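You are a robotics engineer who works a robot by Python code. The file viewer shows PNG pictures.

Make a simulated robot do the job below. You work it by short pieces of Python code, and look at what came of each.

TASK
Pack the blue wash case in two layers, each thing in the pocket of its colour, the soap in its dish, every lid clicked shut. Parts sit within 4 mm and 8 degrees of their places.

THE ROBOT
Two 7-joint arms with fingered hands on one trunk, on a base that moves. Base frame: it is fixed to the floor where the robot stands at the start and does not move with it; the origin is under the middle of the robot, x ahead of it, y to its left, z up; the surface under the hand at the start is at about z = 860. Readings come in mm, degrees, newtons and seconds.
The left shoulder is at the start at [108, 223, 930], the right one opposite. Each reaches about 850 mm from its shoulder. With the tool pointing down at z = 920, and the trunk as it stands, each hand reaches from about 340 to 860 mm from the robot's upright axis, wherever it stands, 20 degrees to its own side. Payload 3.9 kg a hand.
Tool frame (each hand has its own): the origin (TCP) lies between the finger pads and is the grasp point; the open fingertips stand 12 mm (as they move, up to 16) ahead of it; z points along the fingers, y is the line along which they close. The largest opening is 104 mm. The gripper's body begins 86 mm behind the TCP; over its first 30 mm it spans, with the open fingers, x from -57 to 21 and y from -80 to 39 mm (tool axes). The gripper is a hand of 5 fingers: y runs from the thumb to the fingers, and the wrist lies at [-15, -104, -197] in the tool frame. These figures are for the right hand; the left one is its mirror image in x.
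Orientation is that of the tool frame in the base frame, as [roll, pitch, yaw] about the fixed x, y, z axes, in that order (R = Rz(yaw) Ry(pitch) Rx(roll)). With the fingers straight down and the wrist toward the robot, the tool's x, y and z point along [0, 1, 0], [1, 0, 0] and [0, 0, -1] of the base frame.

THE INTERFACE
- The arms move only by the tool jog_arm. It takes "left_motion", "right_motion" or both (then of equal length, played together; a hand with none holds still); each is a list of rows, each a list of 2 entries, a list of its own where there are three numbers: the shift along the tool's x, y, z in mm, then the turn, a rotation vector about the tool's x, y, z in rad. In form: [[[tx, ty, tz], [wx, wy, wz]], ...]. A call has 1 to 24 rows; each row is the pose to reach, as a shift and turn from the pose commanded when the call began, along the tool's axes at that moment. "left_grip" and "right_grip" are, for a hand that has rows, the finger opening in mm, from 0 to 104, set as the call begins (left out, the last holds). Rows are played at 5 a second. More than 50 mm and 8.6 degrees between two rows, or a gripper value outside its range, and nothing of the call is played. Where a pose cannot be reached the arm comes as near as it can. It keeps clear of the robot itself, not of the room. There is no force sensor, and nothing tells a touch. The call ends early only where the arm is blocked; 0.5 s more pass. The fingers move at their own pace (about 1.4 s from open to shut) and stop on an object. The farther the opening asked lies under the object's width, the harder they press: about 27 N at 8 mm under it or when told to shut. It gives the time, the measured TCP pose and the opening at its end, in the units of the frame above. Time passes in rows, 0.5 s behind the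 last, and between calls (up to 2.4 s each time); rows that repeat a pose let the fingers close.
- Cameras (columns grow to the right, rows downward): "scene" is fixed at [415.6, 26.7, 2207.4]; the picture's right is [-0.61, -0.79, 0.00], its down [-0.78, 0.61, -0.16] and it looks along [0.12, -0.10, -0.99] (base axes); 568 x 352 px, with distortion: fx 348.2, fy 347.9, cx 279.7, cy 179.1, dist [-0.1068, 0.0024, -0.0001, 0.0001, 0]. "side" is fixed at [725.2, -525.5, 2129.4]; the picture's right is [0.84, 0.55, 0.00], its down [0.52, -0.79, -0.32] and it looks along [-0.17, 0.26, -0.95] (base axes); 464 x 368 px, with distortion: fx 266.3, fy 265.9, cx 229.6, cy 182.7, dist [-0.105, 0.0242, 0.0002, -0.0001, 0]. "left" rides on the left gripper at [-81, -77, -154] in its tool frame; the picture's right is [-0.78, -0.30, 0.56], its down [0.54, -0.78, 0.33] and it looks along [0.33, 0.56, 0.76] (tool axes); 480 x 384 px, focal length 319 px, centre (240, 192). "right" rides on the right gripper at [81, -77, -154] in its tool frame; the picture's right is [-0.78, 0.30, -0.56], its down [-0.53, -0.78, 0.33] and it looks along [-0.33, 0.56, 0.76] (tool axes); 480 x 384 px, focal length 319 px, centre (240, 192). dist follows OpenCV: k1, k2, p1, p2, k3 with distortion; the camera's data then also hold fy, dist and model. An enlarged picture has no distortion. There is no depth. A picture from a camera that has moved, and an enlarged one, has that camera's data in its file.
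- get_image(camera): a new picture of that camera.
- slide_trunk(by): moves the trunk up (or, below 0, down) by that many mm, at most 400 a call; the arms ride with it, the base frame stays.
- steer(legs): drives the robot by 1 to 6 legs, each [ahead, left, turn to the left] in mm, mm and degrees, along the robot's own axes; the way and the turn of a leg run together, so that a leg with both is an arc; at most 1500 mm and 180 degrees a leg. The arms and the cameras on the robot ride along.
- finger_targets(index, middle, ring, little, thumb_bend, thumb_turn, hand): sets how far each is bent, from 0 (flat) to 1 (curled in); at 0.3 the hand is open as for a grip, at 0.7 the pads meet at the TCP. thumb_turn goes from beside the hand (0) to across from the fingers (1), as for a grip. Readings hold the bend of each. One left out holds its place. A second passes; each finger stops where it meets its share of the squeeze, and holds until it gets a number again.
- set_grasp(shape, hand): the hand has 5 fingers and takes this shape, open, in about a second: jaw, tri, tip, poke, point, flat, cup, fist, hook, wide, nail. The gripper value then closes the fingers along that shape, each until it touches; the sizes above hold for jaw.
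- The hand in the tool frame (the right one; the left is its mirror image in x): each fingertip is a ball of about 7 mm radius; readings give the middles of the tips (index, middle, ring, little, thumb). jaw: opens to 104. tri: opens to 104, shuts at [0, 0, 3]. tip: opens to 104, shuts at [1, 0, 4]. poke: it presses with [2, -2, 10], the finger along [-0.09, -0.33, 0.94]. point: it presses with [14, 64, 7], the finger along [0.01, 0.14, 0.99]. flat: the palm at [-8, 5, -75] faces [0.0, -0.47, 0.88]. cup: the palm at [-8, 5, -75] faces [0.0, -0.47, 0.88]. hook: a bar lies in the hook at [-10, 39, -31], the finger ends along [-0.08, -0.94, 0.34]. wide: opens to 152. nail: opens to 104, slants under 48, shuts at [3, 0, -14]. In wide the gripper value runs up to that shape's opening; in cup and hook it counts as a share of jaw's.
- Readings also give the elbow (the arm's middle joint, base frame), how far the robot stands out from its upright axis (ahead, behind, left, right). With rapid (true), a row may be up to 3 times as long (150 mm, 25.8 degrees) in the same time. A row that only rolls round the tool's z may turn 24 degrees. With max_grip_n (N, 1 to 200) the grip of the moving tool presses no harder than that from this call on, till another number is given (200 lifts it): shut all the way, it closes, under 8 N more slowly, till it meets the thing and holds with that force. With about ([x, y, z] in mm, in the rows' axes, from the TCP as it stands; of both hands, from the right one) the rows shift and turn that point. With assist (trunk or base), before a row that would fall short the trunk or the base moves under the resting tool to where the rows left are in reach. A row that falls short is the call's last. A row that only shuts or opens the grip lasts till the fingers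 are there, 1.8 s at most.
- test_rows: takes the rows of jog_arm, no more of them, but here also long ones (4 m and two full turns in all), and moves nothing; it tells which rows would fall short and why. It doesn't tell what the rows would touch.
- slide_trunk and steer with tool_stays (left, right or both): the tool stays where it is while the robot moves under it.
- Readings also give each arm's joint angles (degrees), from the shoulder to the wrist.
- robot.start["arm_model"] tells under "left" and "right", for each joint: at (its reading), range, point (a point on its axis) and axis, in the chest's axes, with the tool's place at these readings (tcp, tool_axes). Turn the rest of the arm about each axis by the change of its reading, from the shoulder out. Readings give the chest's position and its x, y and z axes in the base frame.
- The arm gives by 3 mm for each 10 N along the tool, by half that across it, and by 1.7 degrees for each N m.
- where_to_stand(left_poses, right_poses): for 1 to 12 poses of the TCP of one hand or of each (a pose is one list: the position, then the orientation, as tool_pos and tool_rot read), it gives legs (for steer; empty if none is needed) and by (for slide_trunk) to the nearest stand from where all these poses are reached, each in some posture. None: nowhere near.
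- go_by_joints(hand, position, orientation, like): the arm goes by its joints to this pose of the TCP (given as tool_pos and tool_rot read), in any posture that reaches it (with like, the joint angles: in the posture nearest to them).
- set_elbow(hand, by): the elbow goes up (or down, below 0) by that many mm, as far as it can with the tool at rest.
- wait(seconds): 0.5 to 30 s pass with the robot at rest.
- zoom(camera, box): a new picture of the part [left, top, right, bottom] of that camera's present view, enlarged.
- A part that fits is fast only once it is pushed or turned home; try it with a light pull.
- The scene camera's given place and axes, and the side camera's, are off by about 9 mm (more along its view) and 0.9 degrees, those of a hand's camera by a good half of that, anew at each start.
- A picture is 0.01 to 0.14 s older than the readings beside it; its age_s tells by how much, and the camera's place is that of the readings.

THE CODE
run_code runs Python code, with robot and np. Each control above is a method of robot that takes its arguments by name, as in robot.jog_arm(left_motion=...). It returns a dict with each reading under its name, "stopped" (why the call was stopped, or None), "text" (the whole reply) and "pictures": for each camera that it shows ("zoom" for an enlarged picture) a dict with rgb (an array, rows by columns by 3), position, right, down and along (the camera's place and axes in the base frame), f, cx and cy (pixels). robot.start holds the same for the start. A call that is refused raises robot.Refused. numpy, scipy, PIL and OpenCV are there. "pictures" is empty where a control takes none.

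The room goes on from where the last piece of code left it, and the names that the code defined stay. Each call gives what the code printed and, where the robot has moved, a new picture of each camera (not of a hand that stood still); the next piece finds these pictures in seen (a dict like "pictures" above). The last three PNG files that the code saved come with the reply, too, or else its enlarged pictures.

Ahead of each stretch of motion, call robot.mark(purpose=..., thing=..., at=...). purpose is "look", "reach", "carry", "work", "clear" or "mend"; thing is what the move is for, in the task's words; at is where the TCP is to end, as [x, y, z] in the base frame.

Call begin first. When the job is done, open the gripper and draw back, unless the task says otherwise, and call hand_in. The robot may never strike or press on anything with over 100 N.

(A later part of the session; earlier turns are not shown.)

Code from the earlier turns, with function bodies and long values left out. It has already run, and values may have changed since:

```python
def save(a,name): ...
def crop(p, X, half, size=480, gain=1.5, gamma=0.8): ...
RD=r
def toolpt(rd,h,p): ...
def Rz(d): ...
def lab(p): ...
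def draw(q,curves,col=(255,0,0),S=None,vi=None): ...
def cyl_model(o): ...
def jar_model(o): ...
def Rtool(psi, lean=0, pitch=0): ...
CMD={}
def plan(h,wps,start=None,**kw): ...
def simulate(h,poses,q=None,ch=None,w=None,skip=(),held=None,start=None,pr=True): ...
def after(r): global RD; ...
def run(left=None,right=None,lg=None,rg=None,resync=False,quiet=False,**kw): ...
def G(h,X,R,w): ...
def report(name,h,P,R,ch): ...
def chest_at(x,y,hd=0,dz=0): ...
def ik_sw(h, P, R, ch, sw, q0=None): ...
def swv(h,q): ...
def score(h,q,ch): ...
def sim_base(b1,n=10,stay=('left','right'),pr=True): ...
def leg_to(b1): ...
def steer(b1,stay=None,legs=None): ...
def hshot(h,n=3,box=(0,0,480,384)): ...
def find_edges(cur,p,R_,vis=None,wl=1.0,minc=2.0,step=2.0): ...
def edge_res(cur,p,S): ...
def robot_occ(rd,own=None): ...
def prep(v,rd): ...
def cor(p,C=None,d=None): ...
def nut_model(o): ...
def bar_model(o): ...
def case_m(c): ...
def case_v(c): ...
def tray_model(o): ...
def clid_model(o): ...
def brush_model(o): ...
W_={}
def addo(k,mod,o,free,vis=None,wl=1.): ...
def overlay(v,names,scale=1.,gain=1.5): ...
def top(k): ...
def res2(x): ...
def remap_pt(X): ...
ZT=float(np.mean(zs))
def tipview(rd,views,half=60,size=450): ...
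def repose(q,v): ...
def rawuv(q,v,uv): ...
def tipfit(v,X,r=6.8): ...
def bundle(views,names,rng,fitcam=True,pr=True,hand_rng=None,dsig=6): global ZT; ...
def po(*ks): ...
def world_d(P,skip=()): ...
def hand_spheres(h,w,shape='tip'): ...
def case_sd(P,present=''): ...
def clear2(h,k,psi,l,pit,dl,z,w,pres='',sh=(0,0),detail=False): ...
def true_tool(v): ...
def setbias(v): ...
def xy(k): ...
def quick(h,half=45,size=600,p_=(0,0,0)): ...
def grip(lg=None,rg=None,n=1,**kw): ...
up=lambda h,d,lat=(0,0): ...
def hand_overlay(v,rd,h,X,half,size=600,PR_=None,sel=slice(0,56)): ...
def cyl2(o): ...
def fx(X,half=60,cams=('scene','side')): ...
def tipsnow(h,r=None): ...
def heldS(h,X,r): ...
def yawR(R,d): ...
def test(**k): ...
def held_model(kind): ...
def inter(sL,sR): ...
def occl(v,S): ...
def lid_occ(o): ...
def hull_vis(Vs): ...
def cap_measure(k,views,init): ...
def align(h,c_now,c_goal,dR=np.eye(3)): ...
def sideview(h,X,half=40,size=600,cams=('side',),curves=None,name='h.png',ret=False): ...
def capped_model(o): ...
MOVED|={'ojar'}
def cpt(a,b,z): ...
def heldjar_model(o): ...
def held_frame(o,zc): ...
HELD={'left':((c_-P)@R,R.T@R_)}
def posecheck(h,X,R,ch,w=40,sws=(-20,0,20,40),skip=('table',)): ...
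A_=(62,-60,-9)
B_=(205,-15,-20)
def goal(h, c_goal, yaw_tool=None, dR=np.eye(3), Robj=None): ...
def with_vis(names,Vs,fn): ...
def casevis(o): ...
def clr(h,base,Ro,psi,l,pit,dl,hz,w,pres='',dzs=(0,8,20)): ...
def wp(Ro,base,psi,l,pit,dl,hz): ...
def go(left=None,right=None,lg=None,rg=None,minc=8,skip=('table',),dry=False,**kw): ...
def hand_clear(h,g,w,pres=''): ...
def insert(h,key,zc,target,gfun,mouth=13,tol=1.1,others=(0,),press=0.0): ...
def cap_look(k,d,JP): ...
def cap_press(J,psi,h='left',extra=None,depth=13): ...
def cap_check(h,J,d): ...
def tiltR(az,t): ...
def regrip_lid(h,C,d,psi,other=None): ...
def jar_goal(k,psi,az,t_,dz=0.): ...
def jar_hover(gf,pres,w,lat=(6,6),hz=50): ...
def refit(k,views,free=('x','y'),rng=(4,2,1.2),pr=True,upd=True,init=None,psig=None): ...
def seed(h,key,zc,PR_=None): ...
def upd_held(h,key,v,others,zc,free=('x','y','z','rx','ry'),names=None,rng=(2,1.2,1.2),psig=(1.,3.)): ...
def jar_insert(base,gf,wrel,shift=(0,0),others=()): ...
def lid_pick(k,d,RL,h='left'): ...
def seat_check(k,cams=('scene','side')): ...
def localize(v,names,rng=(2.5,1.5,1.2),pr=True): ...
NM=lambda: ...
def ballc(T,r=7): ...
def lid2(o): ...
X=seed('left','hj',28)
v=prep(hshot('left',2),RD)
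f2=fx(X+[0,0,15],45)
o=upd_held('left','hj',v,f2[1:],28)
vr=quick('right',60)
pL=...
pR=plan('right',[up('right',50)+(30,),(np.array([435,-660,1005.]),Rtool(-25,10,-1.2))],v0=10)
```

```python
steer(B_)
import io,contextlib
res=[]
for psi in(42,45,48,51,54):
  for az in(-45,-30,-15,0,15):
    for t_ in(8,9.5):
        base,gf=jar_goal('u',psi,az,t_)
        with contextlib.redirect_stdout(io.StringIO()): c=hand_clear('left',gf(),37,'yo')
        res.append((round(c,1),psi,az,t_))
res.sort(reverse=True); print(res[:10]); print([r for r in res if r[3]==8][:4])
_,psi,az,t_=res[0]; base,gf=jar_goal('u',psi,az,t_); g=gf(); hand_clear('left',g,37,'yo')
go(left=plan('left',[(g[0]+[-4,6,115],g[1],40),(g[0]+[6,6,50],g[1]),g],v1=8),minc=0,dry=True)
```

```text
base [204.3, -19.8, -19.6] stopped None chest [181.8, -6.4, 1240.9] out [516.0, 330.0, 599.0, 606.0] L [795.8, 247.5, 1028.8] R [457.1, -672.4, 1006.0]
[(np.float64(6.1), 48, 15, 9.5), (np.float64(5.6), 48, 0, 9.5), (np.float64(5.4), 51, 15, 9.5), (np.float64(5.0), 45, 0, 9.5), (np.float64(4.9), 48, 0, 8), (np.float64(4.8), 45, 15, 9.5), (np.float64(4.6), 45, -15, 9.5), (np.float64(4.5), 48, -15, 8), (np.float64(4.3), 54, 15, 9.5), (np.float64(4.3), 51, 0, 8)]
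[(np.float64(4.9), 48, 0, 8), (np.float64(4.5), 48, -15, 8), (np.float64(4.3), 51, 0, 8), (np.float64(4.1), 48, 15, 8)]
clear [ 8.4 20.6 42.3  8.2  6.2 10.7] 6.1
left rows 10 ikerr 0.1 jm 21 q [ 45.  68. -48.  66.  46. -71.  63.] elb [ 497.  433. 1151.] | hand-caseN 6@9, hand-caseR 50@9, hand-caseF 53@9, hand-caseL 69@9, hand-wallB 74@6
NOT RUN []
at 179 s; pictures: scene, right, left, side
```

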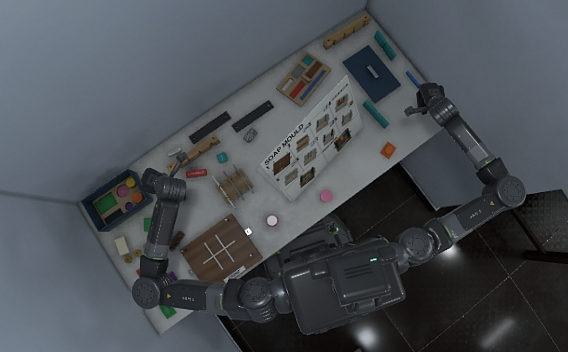

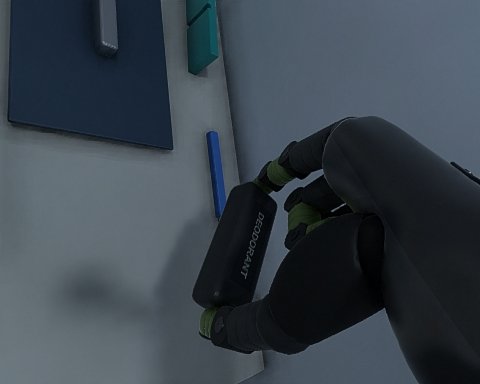

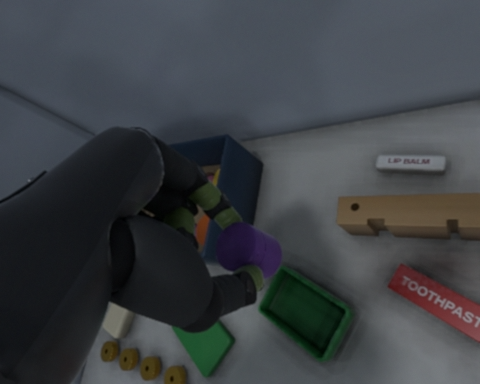

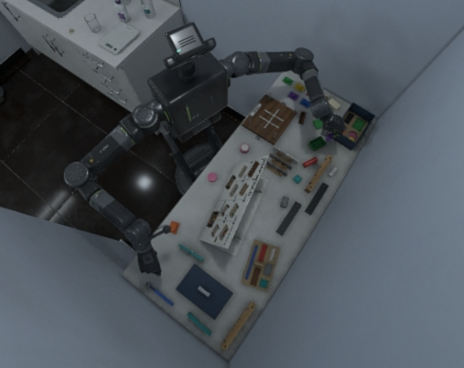

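```python
base,gf=jar_goal('u',48,10,9.); robot.mark(purpose='carry',thing='purple jar',at=gf()[0].tolist())
jar_hover(gf,'yo',37,lat=(8,3))
```

```text
left rows 9 ikerr 0.1 jm 21 q [ 50.  69. -47.  68.  46. -77.  60.] elb [ 501.  435. 1165.] | hand-caseN 22@8, hand-caseF 58@8, hand-caseR 64@8, hand-wallB 71@8, hand-caseL 86@8
t 181.5 left [855.2, 446.6, 948.7] err [-2.2 -0.2  0.6] [-0.3 -0.1 -0. ] w 27.4 q [ 50.  69. -47.  67.  46. -77.  60.] elb [ 496.  435. 1167.] chest z 1240.0
left tips [-1.1, 18.9, 2.2] [-1.6, -18.4, 2.0] sep 37.3 mid [856.  445.8 946.5] h [83.5 87.3]
left loc ['soap', 'case'] n 708 med 0.12 true [856.1 447.4 949.5] -cmd [-1.3  0.6  1.4] [-0.2 -0.1  0. ] -read [0.9 0.8 0.8]
hj {'x': 856.7, 'y': 447.5, 'z': 920.6, 'rx': -2.6, 'ry': 9.1} moved [0.4, -0.2, 0.8, -1.4, 0.2] n [34, 52] med 0.10 inl 0.99
held in tool [-0.8 -0.7 28.8] was [-0.1 -0.3 29.6]
clear [ 8.4 20.9 42.8  8.2  5.4  8.5] 5.4
at 182 s; pictures: scene, left, side, h.png
```

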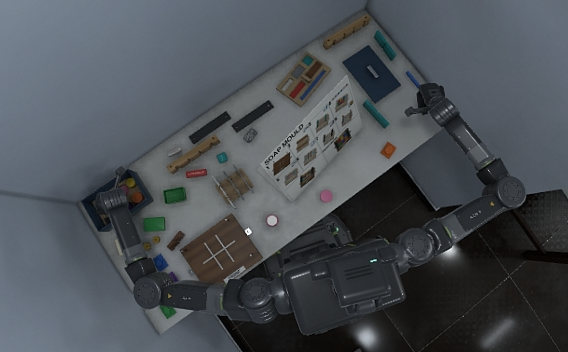

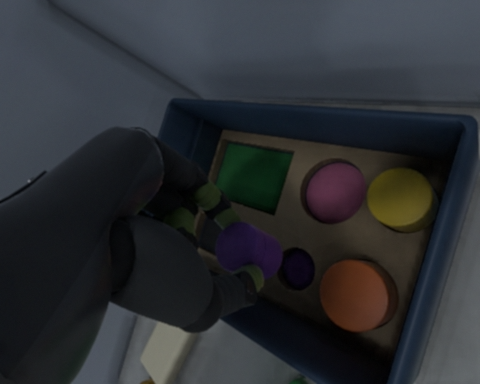

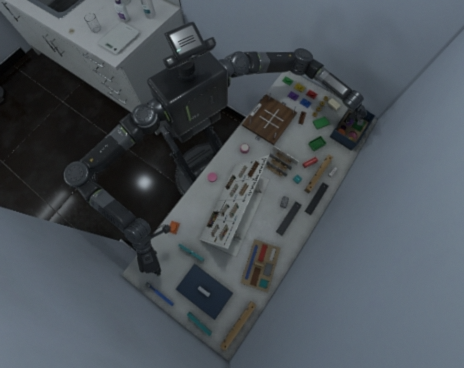

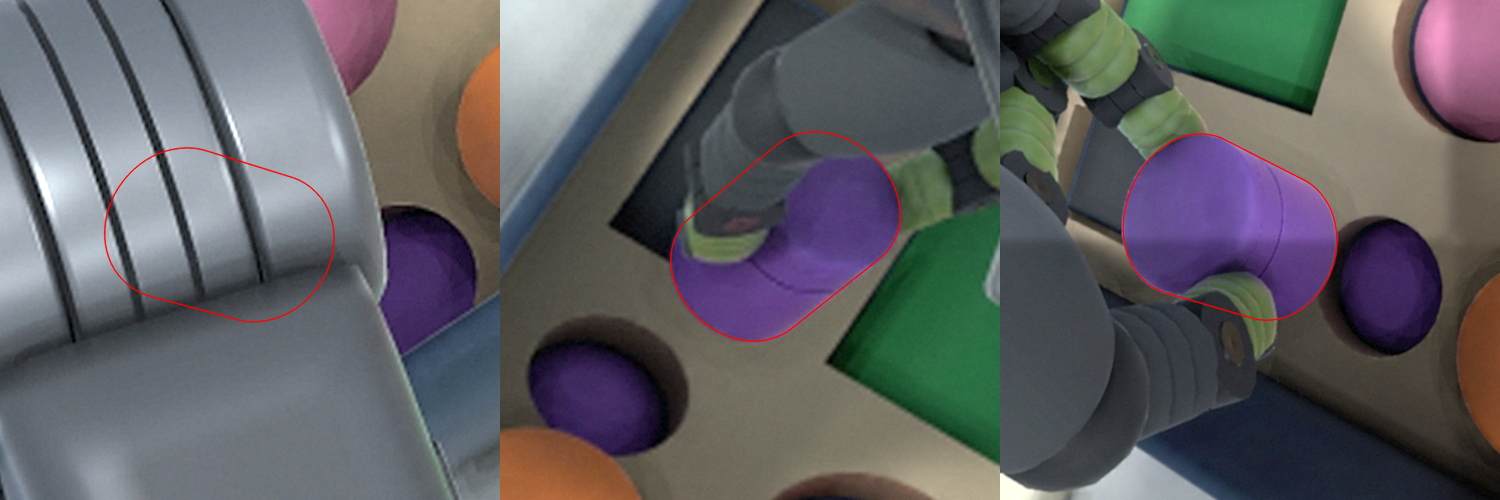

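```python
jar_insert(base,gf,37,shift=(0.5,0.5),others=(1,))
```

```text
t 182.9 left [850.0, 441.7, 910.5] err [ 1.  -2.2  0.2] [-0.1 -0.2  0.1] w 27.4 q [ 45.  68. -48.  68.  44. -73.  64.] elb [ 496.  434. 1153.] chest z 1240.0
left loc ['soap', 'case'] n 576 med 0.17 true [849.7 443.6 910.2] -cmd [ 0.7 -0.3 -0.1] [-0.2 -0.2  0.1] -read [-0.3  1.9 -0.3]
hj {'x': 850.4, 'y': 443.6, 'z': 881.5} moved [0.0, -0.2, 0.2] n [26, 51] med 0.10 inl 0.94
held in tool [-0.9 -0.8 28.6] was [-0.8 -0.7 28.8]
off target [ 0.9 -0.5 13.1]
t 184.1 left [848.5, 444.0, 897.0] err [-0.4 -0.1 -0.1] [0.1 0.3 0.1] w 27.4 q [ 44.  67. -48.  67.  43. -72.  64.] elb [ 495.  435. 1150.] chest z 1240.0
t 186.0 left [848.6, 443.9, 897.2] err [-0.8 -0.7  0.1] [0.1 0.3 0. ] w 38.0 q [ 44.  67. -48.  67.  43. -72.  64.] elb [ 496.  434. 1149.] chest z 1240.0
left tips [0.0, 24.6, 3.9] [-0.9, -26.2, 1.6] sep 50.9 mid [848.  443.1 894.5] h [30.4 36.4]
left loc ['soap', 'case'] n 530 med 0.11 true [848.8 444.7 897.7] -cmd [-0.6  0.1  0.6] [0.1 0.2 0.1] -read [0.2 0.8 0.5]
at 186 s; pictures: scene, left, side, h.png
```

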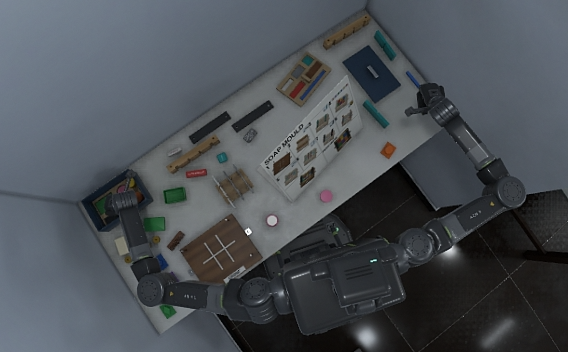

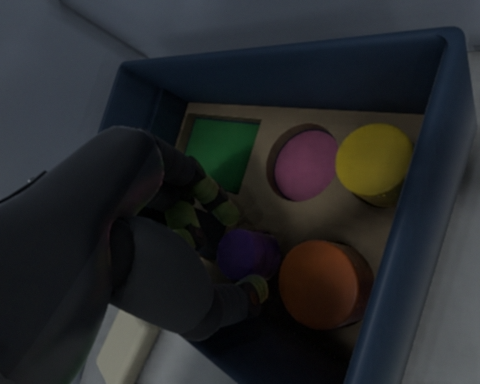

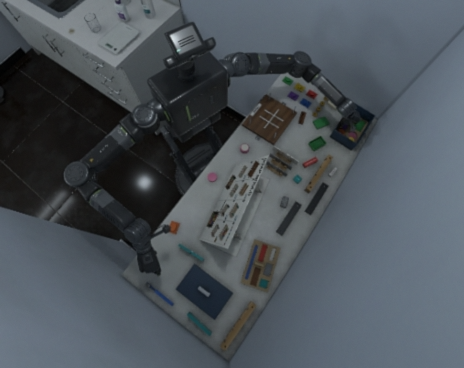

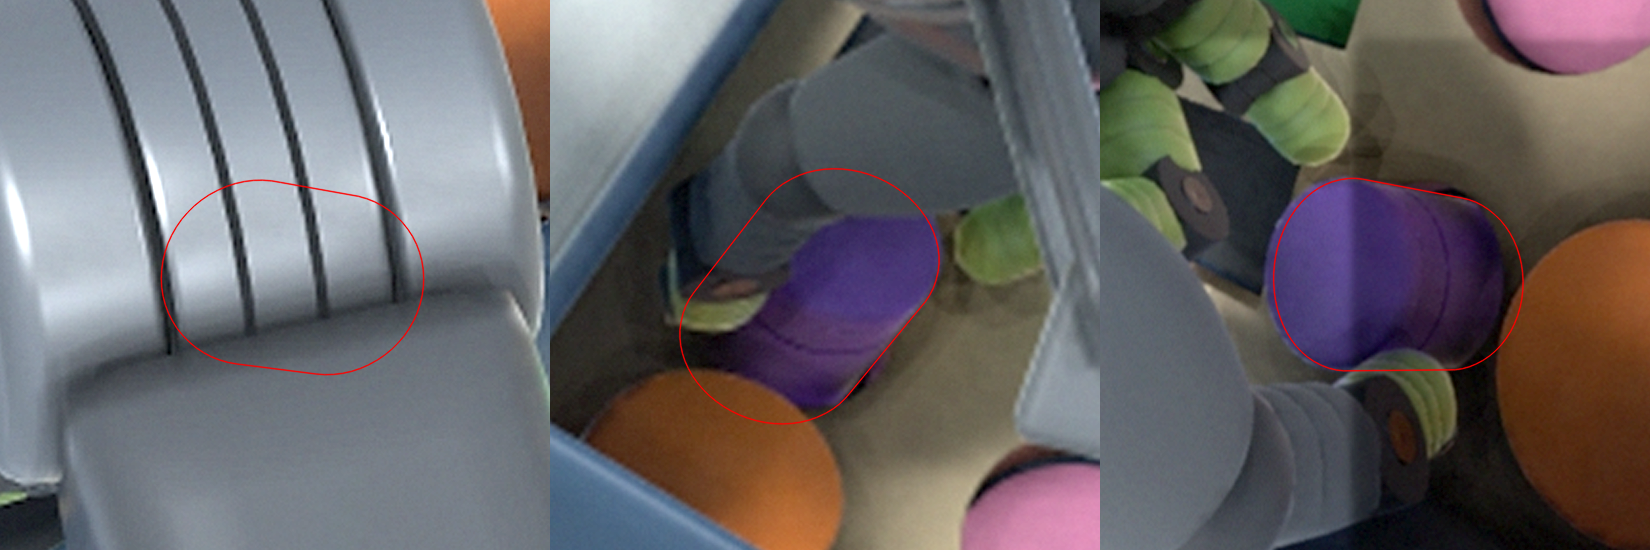

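```python
pL=plan('left',[up('left',25,(0,0))+(10,),up('left',120,(6,0))+(40,),(np.array([790,330,1025.]),Rtool(15,0,-1.2),60),(np.array([715,215,1015.]),Rtool(-25,0,-1.2))],v0=5,acc=7)
go(left=pL,minc=3)
ims=seat_check('u'); refit('case',fx(cpt(0,0,40),150),free=('x','y','yaw'),upd=False,rng=(2,1.2))
save(np.hstack(ims),'h.png')
out,ch=sim_base(A_,stay=())
```

```text
left rows 18 ikerr 0.2 jm 22 q [ 41.  92. -47. 122.  67. -50.  34.] elb [ 417.  494. 1246.] | hand-caseN 6@0, hand-caseR 47@0, hand-caseF 53@0, arm-wallL 71@13, hand-caseL 71@0
t 190.1 left [713.8, 215.0, 1013.5] err [-1.2  0.  -1.5] [ 0.4 -0.1 -0.2] w 37.9 q [ 37.  92. -44. 122.  67. -50.  34.] elb [ 416.  496. 1249.] chest z 1241.1
capd {'x': 845.1, 'y': 444.7, 'H': 31.7} moved [-0.2, 1.1, 0.1] n [31, 37] med 0.22 inl 0.96
case {'x': 880.6, 'y': 459.9, 'yaw': -3.4} moved [0.1, 0.0, -0.0] n [847, 819] med 0.10 inl 0.96
left q [ 37.  92. -44. 122.  67. -50.  34.] err 0.0 jm 21 (np.float64(76.836318875415), 'arm-wallL') [ 520.  261. 1017.]
right q [  78.   84.  -84.  100. -124.   58. -141.] err 0.0 jm 31 (np.float64(104.30740013729955), 'hand-wallR') [ 434. -660. 1011.]
at 190 s; pictures: scene, left, side, h.png
```

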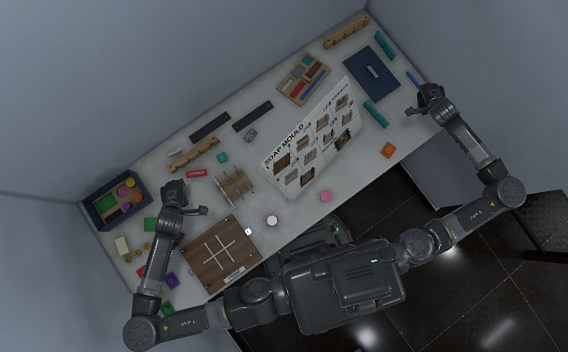

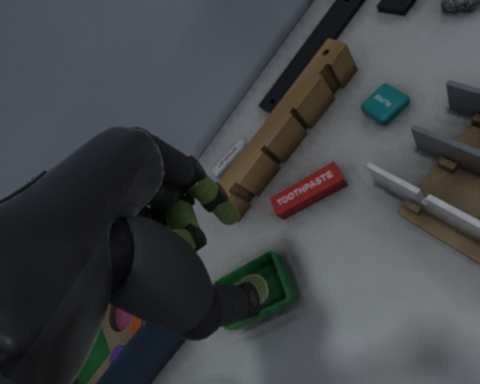

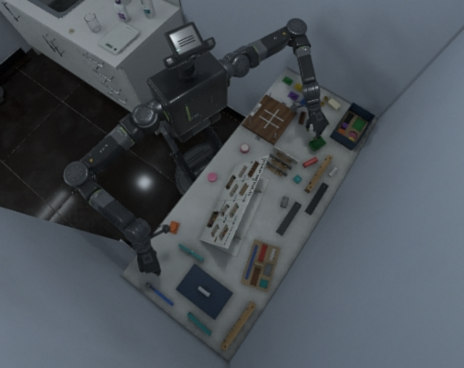

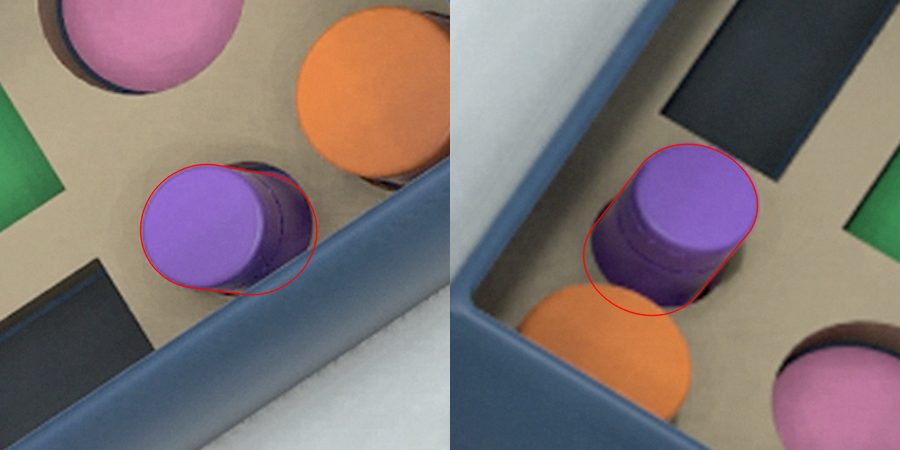

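```python
RL=Rtool(-40,0,-1.2); PL=G('left',np.r_[xy('plid'),ZT+7.6],RL,48)
robot.mark(purpose='reach',thing='pink jar lid',at=PL.tolist())
steer(A_)
pL=plan('left',[(np.array([430,20,1015.]),Rtool(-35,0,-1.2),80),(PL+[0,20,100],RL,50),(PL+[0,0,30],RL)],v1=8)
go(left=pL,lg=60); tipsnow('left')
v=prep(hshot('left',3),RD); P,R=localize(v,NM()); f2=fx(np.r_[xy('plid'),ZT+10],60)
o=refit('plid',[v],upd=False); o=refit('plid',f2,upd=False)
save(np.hstack([draw(crop(cor(a),np.r_[xy('plid'),ZT+15],60,550,1.9),cyl_model(W_['plid']['o'])) for a in f2+[v]]),'h.png')
```

```text
base [63.1, -54.1, -9.5] stopped None chest [35.2, -52.6, 1240.5] out [513.0, 332.0, 616.0, 608.0] L [519.0, 262.3, 1014.0] R [427.2, -657.4, 1005.4]
left rows 15 ikerr 0.2 jm 4 q [ 47.  14. -76. 115.  19. -85.  55.] elb [ 357.  183. 1022.] | arm-pin2 11@14, hand-board 53@14, hand-bbase 55@14, hand-pin1 60@2, hand-pin2 62@4
t 196.0 left [404.3, -189.6, 903.1] err [1.6 0.9 1.1] [-0.2  0.1  0.2] w 59.1 q [ 46.  14. -75. 115.  19. -85.  54.] elb [ 356.  186. 1023.] chest z 1241.8
left tips [-0.3, 37.0, 4.4] [-0.3, -37.1, 2.5] sep 74.1 mid [ 404.1 -189.9  899.7] h [38.4 38.8]
left loc ['plid', 'black2', 'tray'] n 261 med 0.34 true [ 404.8 -189.9  902.4] -cmd [2.1 0.7 0.4] [-0.2  0.2  0.2] -read [ 0.5 -0.3 -0.7]
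plid {'x': 402.7, 'y': -190.6} moved [-0.1, 0.0] n [70] med 0.10 inl 1.00
plid {'x': 403.1, 'y': -191.0} moved [0.4, -0.5] n [28] med 0.09 inl 0.96
at 196 s; pictures: scene, right, left, side, h.png
```

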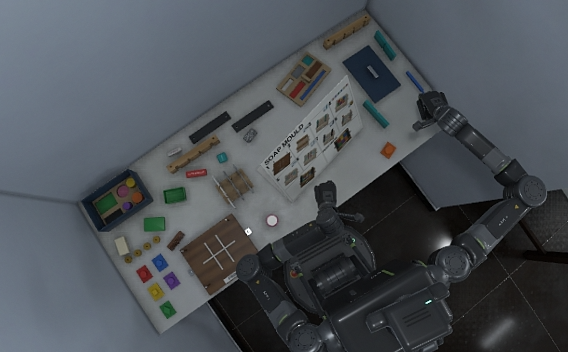

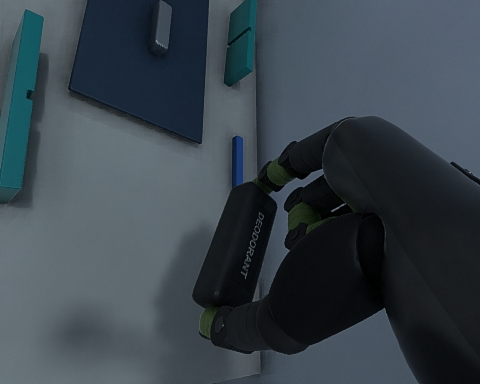

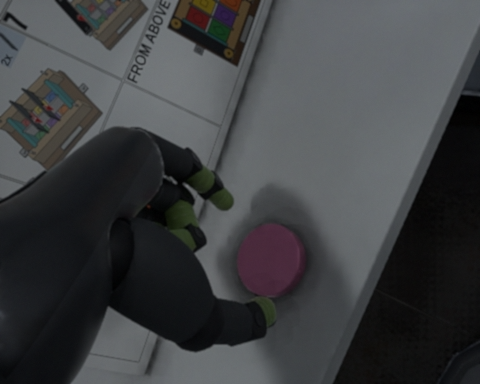

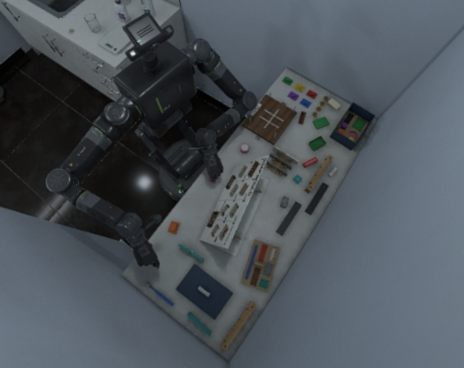

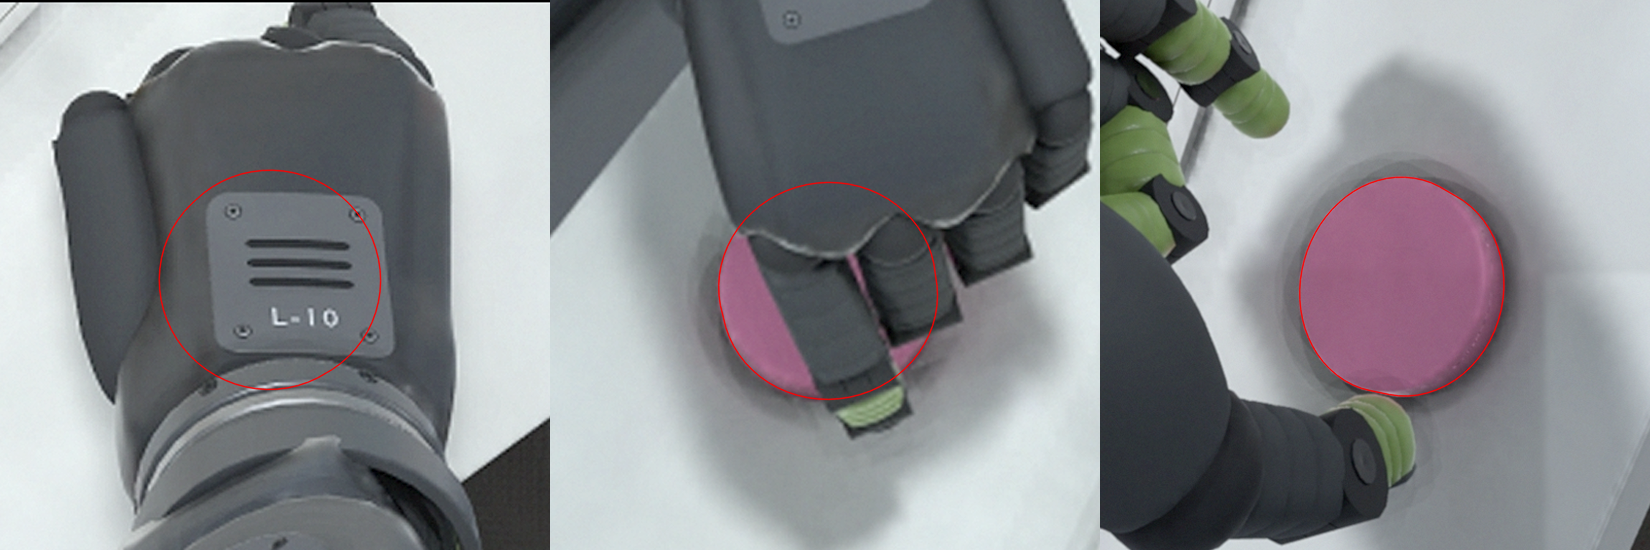

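```python
print('swivel',swv('left',np.array(RD['left_joint angles'])))
r=robot.set_elbow(hand='left',by=90); after(r); print(r['stopped'],r['left_elbow'],r['left_joint angles'],r['left_tool_pos'],swv('left',np.array(RD['left_joint angles'])))
simulate('left',plan('left',[(PL,RL)],v0=10,v1=4,acc=4),w=60,skip=('table',))
RJ=Rtool(-35,0,-1.2); PH=G('left',np.r_[xy('pjar'),ZT+66],RJ,48)
simulate('left',plan('left',[(PL,RL,1),(PL+[0,0,70],RL,30),(PH+[-10,-30,15],RJ,30),(PH,RJ),(PH-[0,0,45],RJ)]),w=48,skip=('table',));
```

```text
swivel -36.3874187596101
None [413.9, 184.1, 1113.1] [66.9, 16.1, -95.3, 114.8, 28.1, -76.5, 74.4] [404.4, -189.7, 903.3] -11.878785943431838
left rows 4 ikerr 0.1 jm 29 q [ 64.  16. -98. 112.  24. -74.  75.] elb [ 408.  182. 1097.] | hand-board 43@3, hand-bbase 46@3, arm-pin2 73@3, hand-struts 107@0, hand-chest 122@0
left rows 11 ikerr 0.2 jm 11 q [ 64.  58. -96. 128.  27. -55.  63.] elb [ 325.  396. 1157.] | hand-board 28@6, hand-bbase 52@1, hand-pin2 72@10, arm-pin2 79@1, hand-mould 79@10
at 197 s; pictures: scene, side
```

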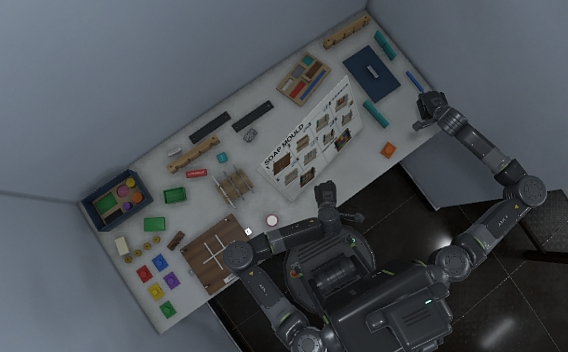

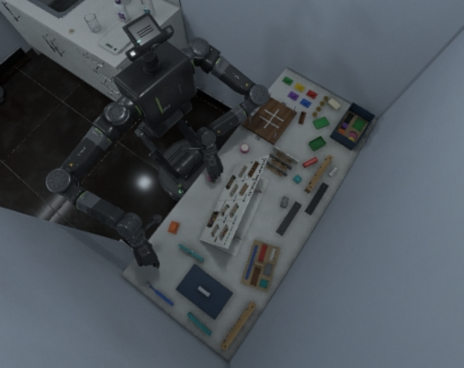

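```python
h='left'; d=48
v=prep(hshot(h,2),RD); localize(v,['plid']); setbias(v)
PL=G(h,np.r_[xy('plid'),ZT+7.6],RL,d)
run(left=plan(h,[(PL,RL)],v0=10,v1=4,acc=4)); tipsnow(h)
v=prep(hshot(h,3),RD); P,R=localize(v,['plid'])
T=P+np.array(RD['left_fingertips'])[[0,4]]@R.T; e=T.mean(0)-np.r_[xy('plid'),ZT+7.6]; print('mid off',e, e@Rz(-40), T-[0,0,ZT])
f2=fx(np.r_[xy('plid'),ZT+10],55)
save(np.hstack([draw(crop(cor(a),np.r_[xy('plid'),ZT+8],52,700,1.9),cyl_model(W_['plid']['o'])+ballc(T)) for a in f2[1:]+[v]]),'h.png')
```

```text
left loc ['plid'] n 70 med 0.19 true [ 404.9 -190.1  902.7] -cmd [2.2 0.5 0.8] [-0.2  0.1  0.2] -read [ 0.5 -0.4 -0.6]
t 198.5 left [401.3, -189.5, 872.3] err [-1.4  1.   0.3] [ 0.3  0.  -0.5] w 60.3 q [ 64.  16. -97. 112.  24. -74.  74.] elb [ 405.  186. 1098.] chest z 1241.6
left tips [-0.3, 37.0, 4.4] [-1.8, -37.4, 2.6] sep 74.4 mid [ 400.5 -190.2  868.8] h [7.5 8. ]
left loc ['plid'] n 74 med 0.10 true [ 402.4 -190.5  872.3] -cmd [-0.2  0.   0.3] [ 0.3  0.  -0.4] -read [ 1.1 -1.  -0. ]
mid off [-1.1 -0.6  0.1] [-0.4 -1.2  0.1] [[ 430.5 -214.7    7.5]
 [ 372.8 -167.7    7.9]]
at 198 s; pictures: scene, left, side, h.png
```

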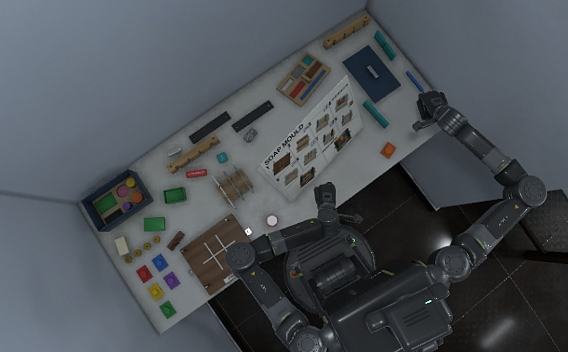

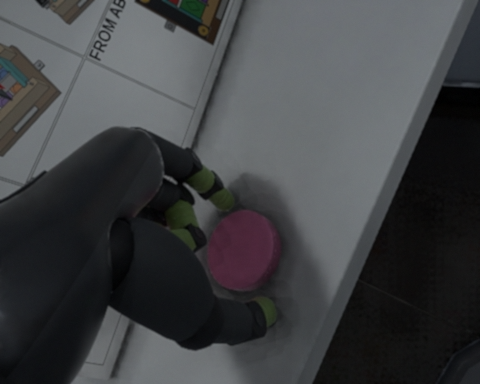

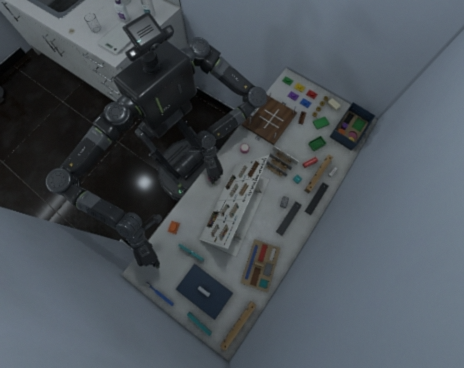

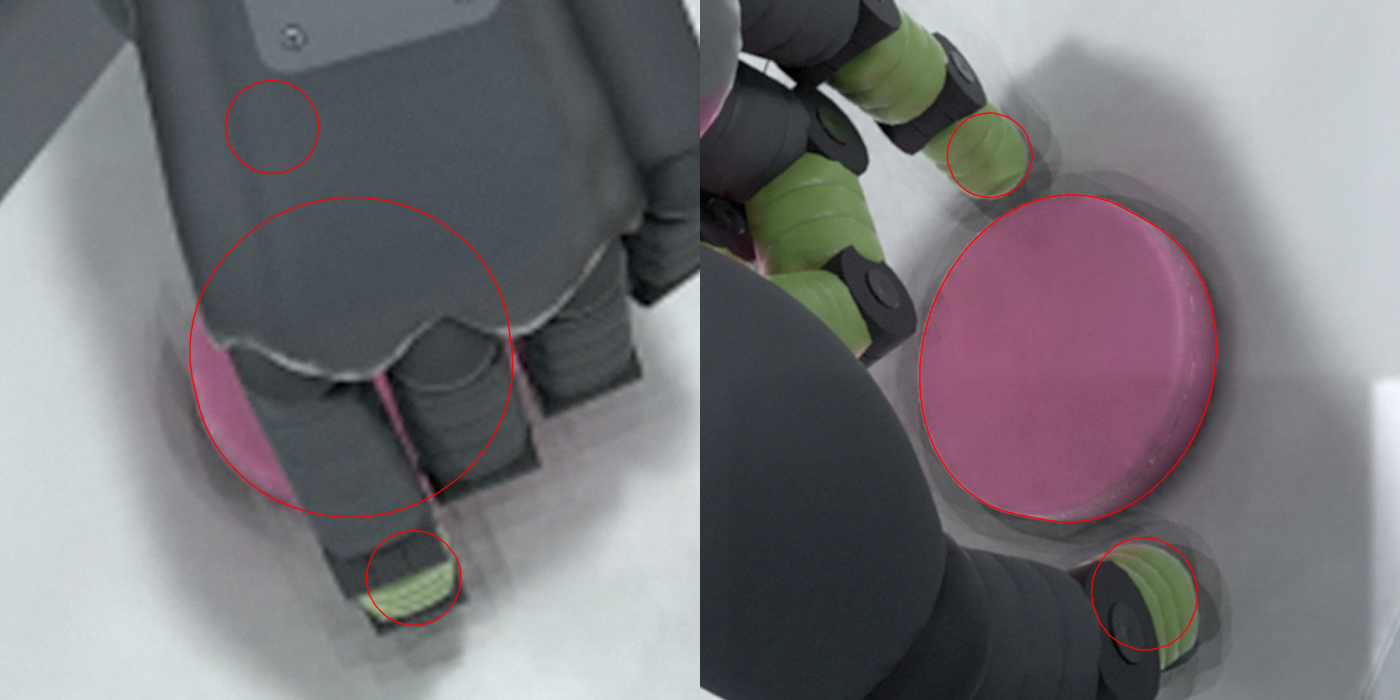

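```python
run(left=[CMD[h]],lg=30,max_grip_n=15); tipsnow(h)
HELD[h]=((np.r_[xy('plid'),ZT]-P)@R,R.T); MOVED.add('plid')
robot.mark(purpose='carry',thing='pink jar lid',at=PH.tolist())
if not 38<RD['left_gripper_width']<50: raise RuntimeError('width')
run(left=plan('left',[up('left',30)],v0=4,v1=12,acc=5,vmax=14)); tipsnow(h)
vq=quick('left',50); save(crop(cor(vq),toolpt(RD,h,[0,0,5]),48,600,1.9)['rgb'],'h.png')
```

```text
t 199.8 left [400.8, -189.3, 872.4] err [-1.9  1.2  0.4] [ 0.3  0.2 -0.2] w 40.5 q [ 64.  16. -97. 112.  24. -74.  74.] elb [ 405.  186. 1098.] chest z 1241.6
left tips [0.7, 24.7, 3.6] [-0.1, -31.9, 2.7] sep 56.6 mid [ 398.3 -186.8  869.2] h [8.1 8.2]
t 201.2 left [402.1, -189.3, 900.4] err [-0.6  1.2 -1.6] [ 0.3  0.1 -0.4] w 40.0 q [ 67.  16. -96. 115.  28. -77.  74.] elb [ 414.  183. 1110.] chest z 1241.5
left tips [0.7, 24.7, 3.6] [-0.2, -31.1, 2.8] sep 55.8 mid [ 399.9 -187.1  897.2] h [36.1 36.1]
at 201 s; pictures: scene, left, side, h.png
```

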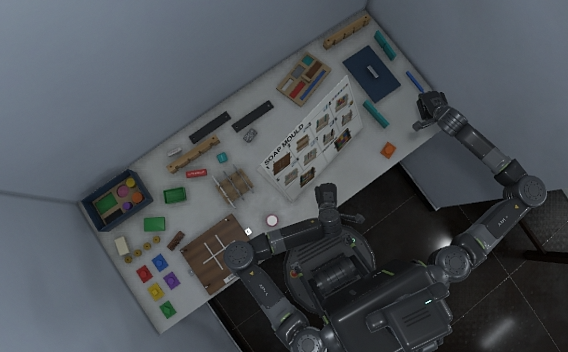

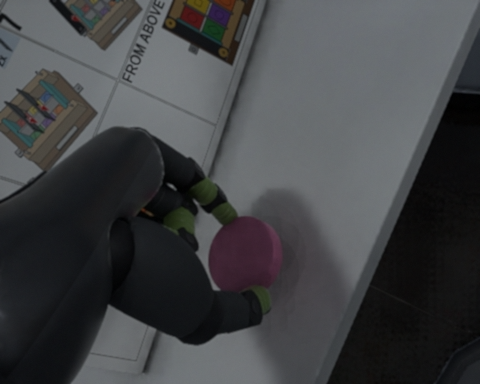

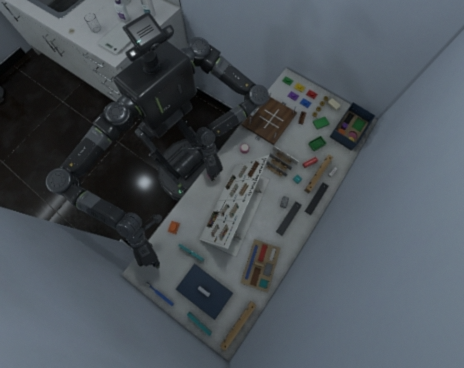

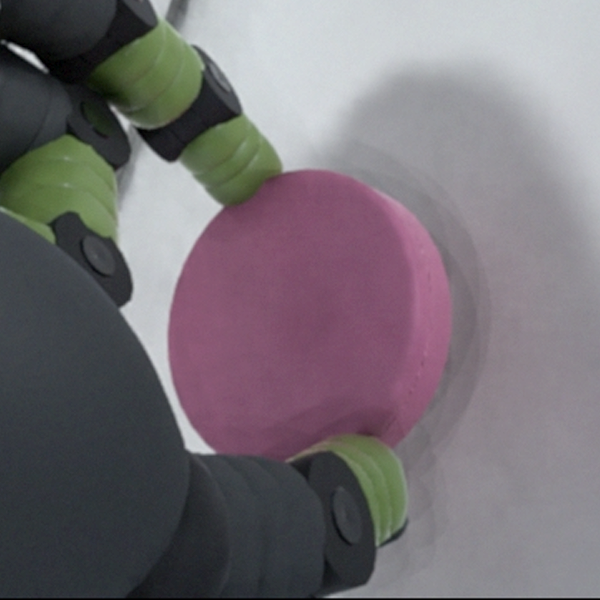

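```python
t_,Rr=HELD[h]; HELD[h]=(t_+[0,-3.2,0],Rr)
JP=xy('pjar').copy(); gH=goal('left',np.r_[JP,ZT+52],-15)
go(left=plan('left',[up('left',35,(0,10))+(30,),(gH[0]+[-25,-50,12],gH[1],40),gH],v0=12,v1=8)); tipsnow('left')
MOVED.add('pjar')
W_['held']['o'].update(d=48,h=10.2); X=seed('left','held',5); v=prep(hshot('left',3),RD); f2=fx(X-[0,0,20],70)
L=upd_held('left','held',v,f2[1:],5,names=NM()+['pjar'])
k='pjar'; W_[k]['vis']=lambda o:hull_vis([W_['held']['mod'](L)[0][1]]); J=refit(k,[f2[1],v],rng=(3,1.5,1.2)); W_[k]['vis']=None
save(np.hstack([draw(crop(cor(a),X-[0,0,15],52,700,1.9),lid2(L)+jar_model(J)) for a in [f2[1],v]]),'h.png')
```

```text
left rows 9 ikerr 0.1 jm 10 q [ 66.  53. -92. 133.  27. -78.  82.] elb [ 346.  374. 1155.] | hand-board 30@5, hand-bbase 60@4, hand-plate2 88@8, arm-pin2 90@0, hand-struts 95@4
t 203.5 left [460.2, 31.4, 924.6] err [ 0.2 -0.3  0.3] [ 0.   0.  -0.3] w 40.3 q [ 66.  53. -91. 133.  28. -78.  81.] elb [ 346.  377. 1154.] chest z 1240.4
left tips [-1.0, 25.1, 4.2] [1.3, -31.1, 2.4] sep 56.3 mid [457.4  32.3 921.2] h [59.8 60.6]
left loc ['floss', 'pumice', 'balm', 'black1', 'black2', 'bar1', 'pjar'] n 524 med 0.10 true [460.4  32.2 925.2] -cmd [0.3 0.5 0.9] [ 0.1  0.  -0.2] -read [0.2 0.8 0.6]
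held {'x': 458.5, 'y': 34.7, 'z': 912.4, 'rx': 1.8, 'ry': -0.6} moved [0.9, 1.7, -1.5, 1.7, -0.6] n [32, 46] med 0.01 inl 0.99
held in tool [ 2.1 -2.7 12.7] was [ 0.1 -3.1 11.2]
pjar {'x': 457.4, 'y': 32.7} moved [0.1, 0.1] n [65, 71] med 0.10 inl 0.99
at 203 s; pictures: scene, left, side, h.png
```

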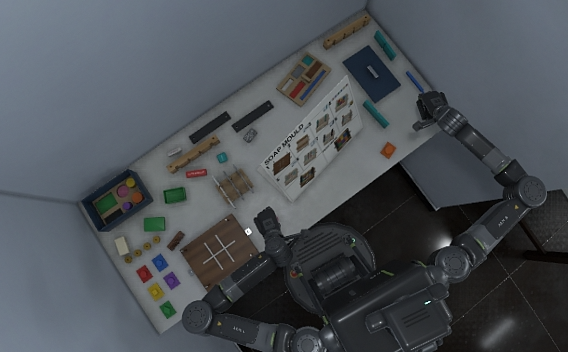

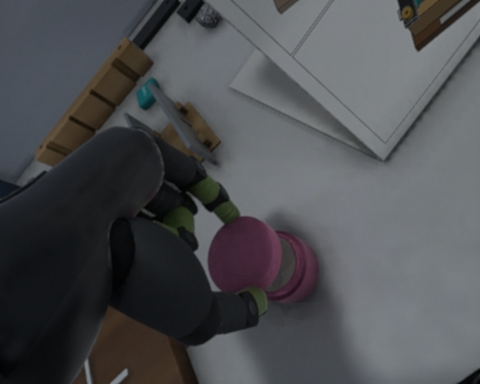

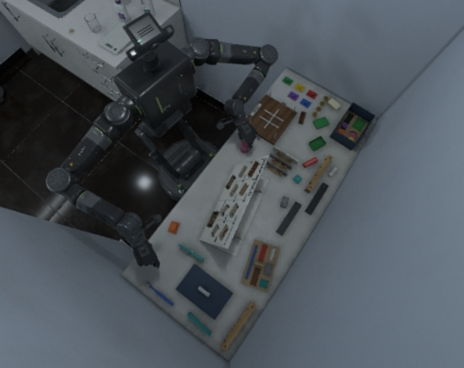

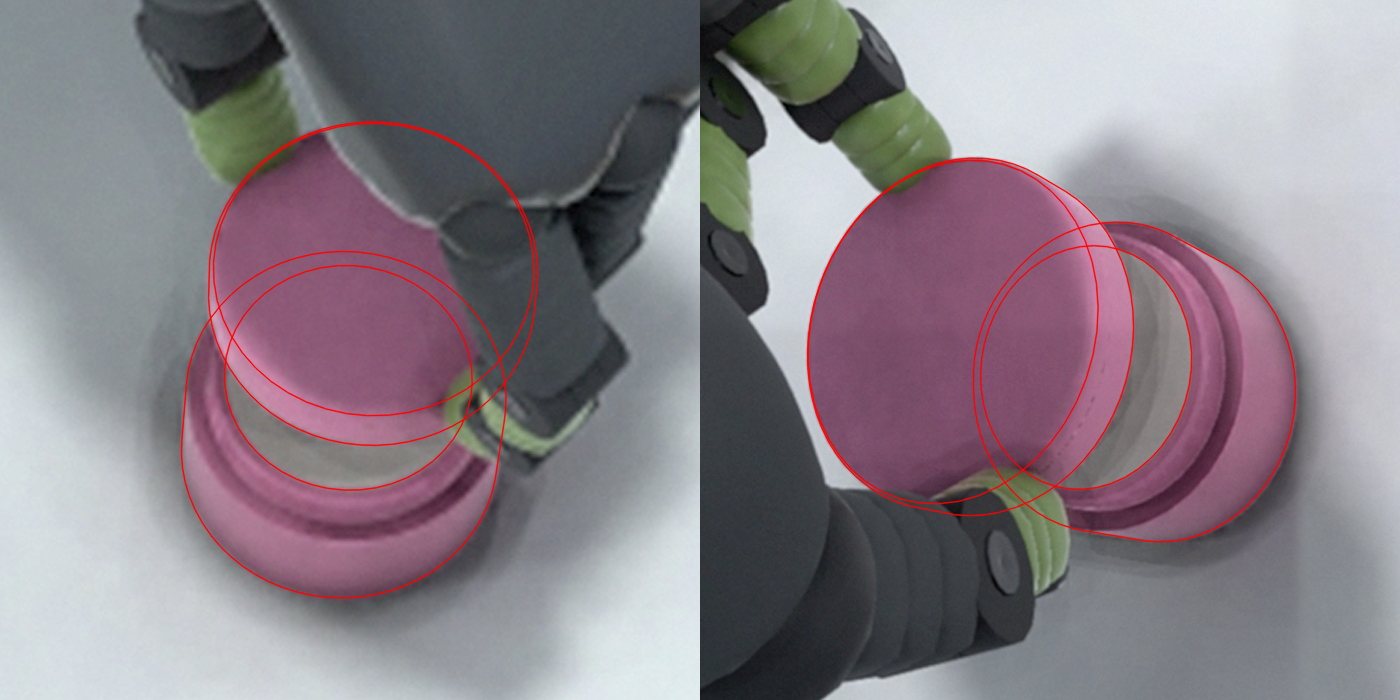

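```python
tgt=np.array([J['x'],J['y'],ZT+22]); g=goal('left',tgt,-15)
run(left=plan('left',[(g[0]+[0,0,19],g[1],8),(g[0]+[0,0,9],g[1])],v0=8,v1=4,acc=4,vmax=12))
X=seed('left','held',5); v=prep(hshot('left',2),RD); f2=fx(X,55); L=upd_held('left','held',v,f2[1:],5,free=('x','y','z'))
off=held_frame(L,5)[0]-tgt; print('off',off)
ims=[draw(crop(cor(a),X,40,500,1.9),lid2(L)+jar_model(J)) for a in [f2[1],v]]
if np.linalg.norm(off[:2])>3: save(np.hstack(ims),'h.png'); raise RuntimeError('off')
g=goal('left',tgt,-15); robot.mark(purpose='work',thing='pink jar lid',at=g[0].tolist())
run(left=[(g[0]+[0,0,z_],g[1]) for z_ in(7,4.5,2,-.5,-3,-5)]); tipsnow('left')
o=cap_check('left',J,48)
vs=sideview('left',[J['x'],J['y'],ZT+22],40,600); before=[crop(cor(a),[J['x'],J['y'],ZT+22],34,500,1.9)['rgb'] for a in vs]
save(np.vstack([np.hstack(ims),np.hstack(before)]),'h.png')
```

```text
t 204.6 left [458.8, 31.0, 904.5] err [-0.5  0.6 -0.4] [ 0.2  0.1 -0.3] w 39.9 q [ 63.  53. -91. 131.  25. -74.  82.] elb [ 337.  379. 1144.] chest z 1240.4
left loc ['floss', 'pumice', 'black1', 'black2', 'bar1'] n 383 med 0.10 true [458.4  30.9 905.1] -cmd [-0.9  0.5  0.2] [ 0.2  0.1 -0.2] -read [-0.4 -0.1  0.6]
held {'x': 456.6, 'y': 32.2, 'z': 891.3} moved [0.1, -1.0, -1.0] n [34, 49] med 0.10 inl 0.90
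held in tool [ 1.1 -2.3 13.7] was [ 2.1 -2.7 12.7]
off [-0.8 -0.5  8.2]
t 206.0 left [459.4, 31.3, 893.4] err [ 0.2 -0.1  1.5] [-0.2 -0.5  0.3] w 39.4 q [ 62.  53. -93. 130.  22. -73.  84.] elb [ 338.  376. 1140.] chest z 1242.3
left tips [-0.2, 25.0, 3.8] [-1.7, -29.9, 3.5] sep 54.9 mid [456.9  30.9 889.7] h [29.2 28.1]
capd {'x': 457.5, 'y': 32.1, 'H': 32.1} moved [0.1, -0.6, 0.1] n [44, 59] med 0.26 inl 0.74
at 206 s; pictures: scene, left, side, h.png
```

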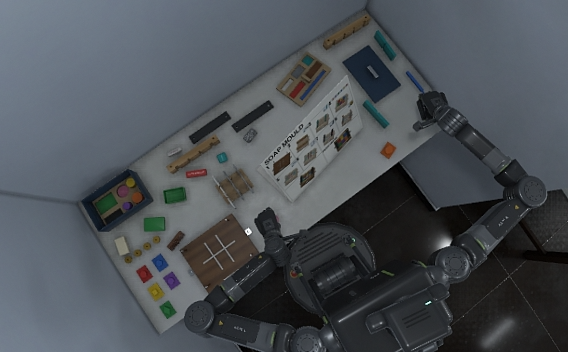

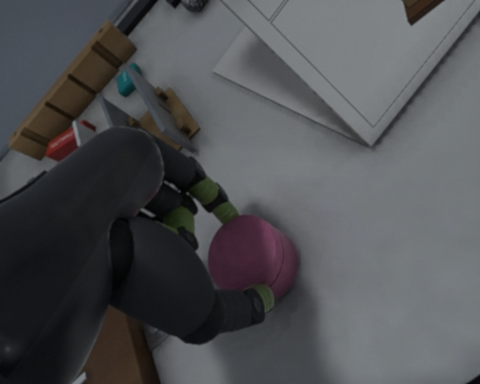

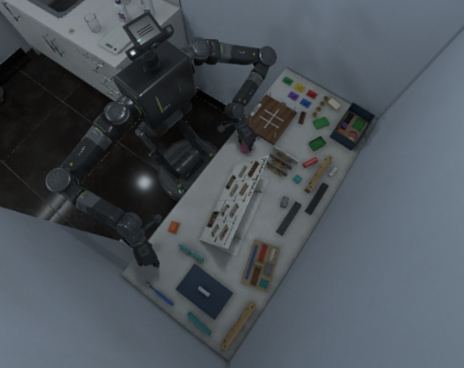

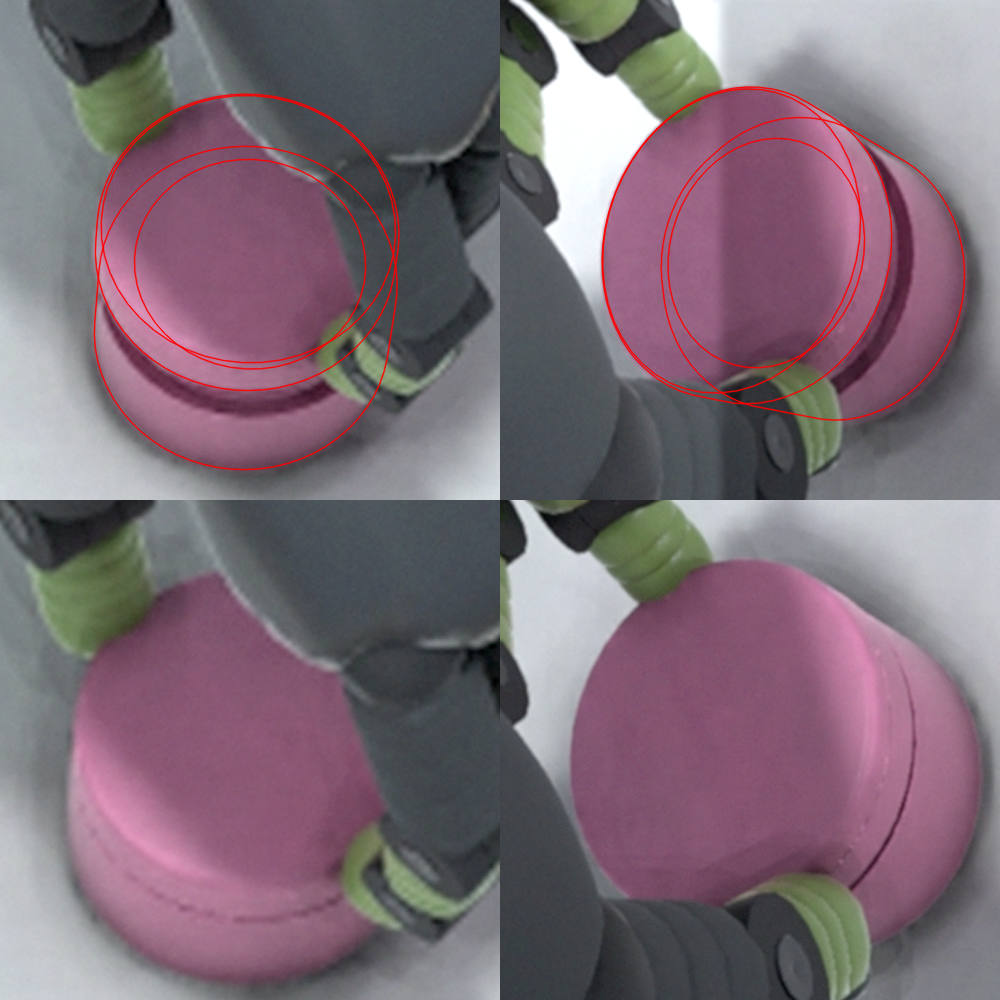

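```python
run(left=[(g[0]+[0,0,z_],g[1]) for z_ in(-6.5,-9,-11.5,-14)],lg=28,max_grip_n=22); tipsnow('left')
vs=sideview('left',[J['x'],J['y'],ZT+22],40,600); o=refit('capd',vs,free=('x','y','H'),rng=(2,1.2))
save(np.vstack([np.hstack(before),np.hstack([crop(cor(a),[J['x'],J['y'],ZT+22],34,500,1.9)['rgb'] for a in vs])]),'g.png')
robot.mark(purpose='reach',thing='pink jar',at=[o['x'],o['y'],ZT+31])
regrip_lid('left',np.array([o['x'],o['y']]),48,-15); tipsnow('left')
```

```text
t 207.2 left [460.7, 30.5, 889.8] err [ 1.5 -0.9  6.9] [-0.2 -0.6  0.1] w 38.2 q [ 62.  53. -93. 129.  21. -72.  84.] elb [ 336.  380. 1138.] chest z 1242.3
left tips [1.1, 24.1, 2.8] [-1.7, -29.9, 3.5] sep 54.1 mid [457.9  30.8 886.6] h [26.6 24.5]
capd {'x': 458.2, 'y': 32.2, 'H': 32.2} moved [0.7, 0.0, 0.1] n [41, 53] med 0.18 inl 0.77
left loc ['paste', 'floss', 'pumice', 'black1', 'bar1'] n 368 med 0.10 true [458.1  31.4 892.1] -cmd [-0.  -0.8 -0.3] [-0.  -0.1  0.2] -read [-1.2 -0.3  0.5]
capd {'x': 457.6, 'y': 32.3, 'H': 31.1} moved [-0.6, 0.1, -0.5] n [49, 61] med 0.20 inl 0.88
mid off [ 0.5 -0.9 -0.3]
left tips [0.1, 34.4, 4.3] [0.0, -34.6, 2.7] sep 69.0 mid [459.3  31.8 888.1] h [27.  27.1]
at 210 s; pictures: scene, left, side, g.png, h.png
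```

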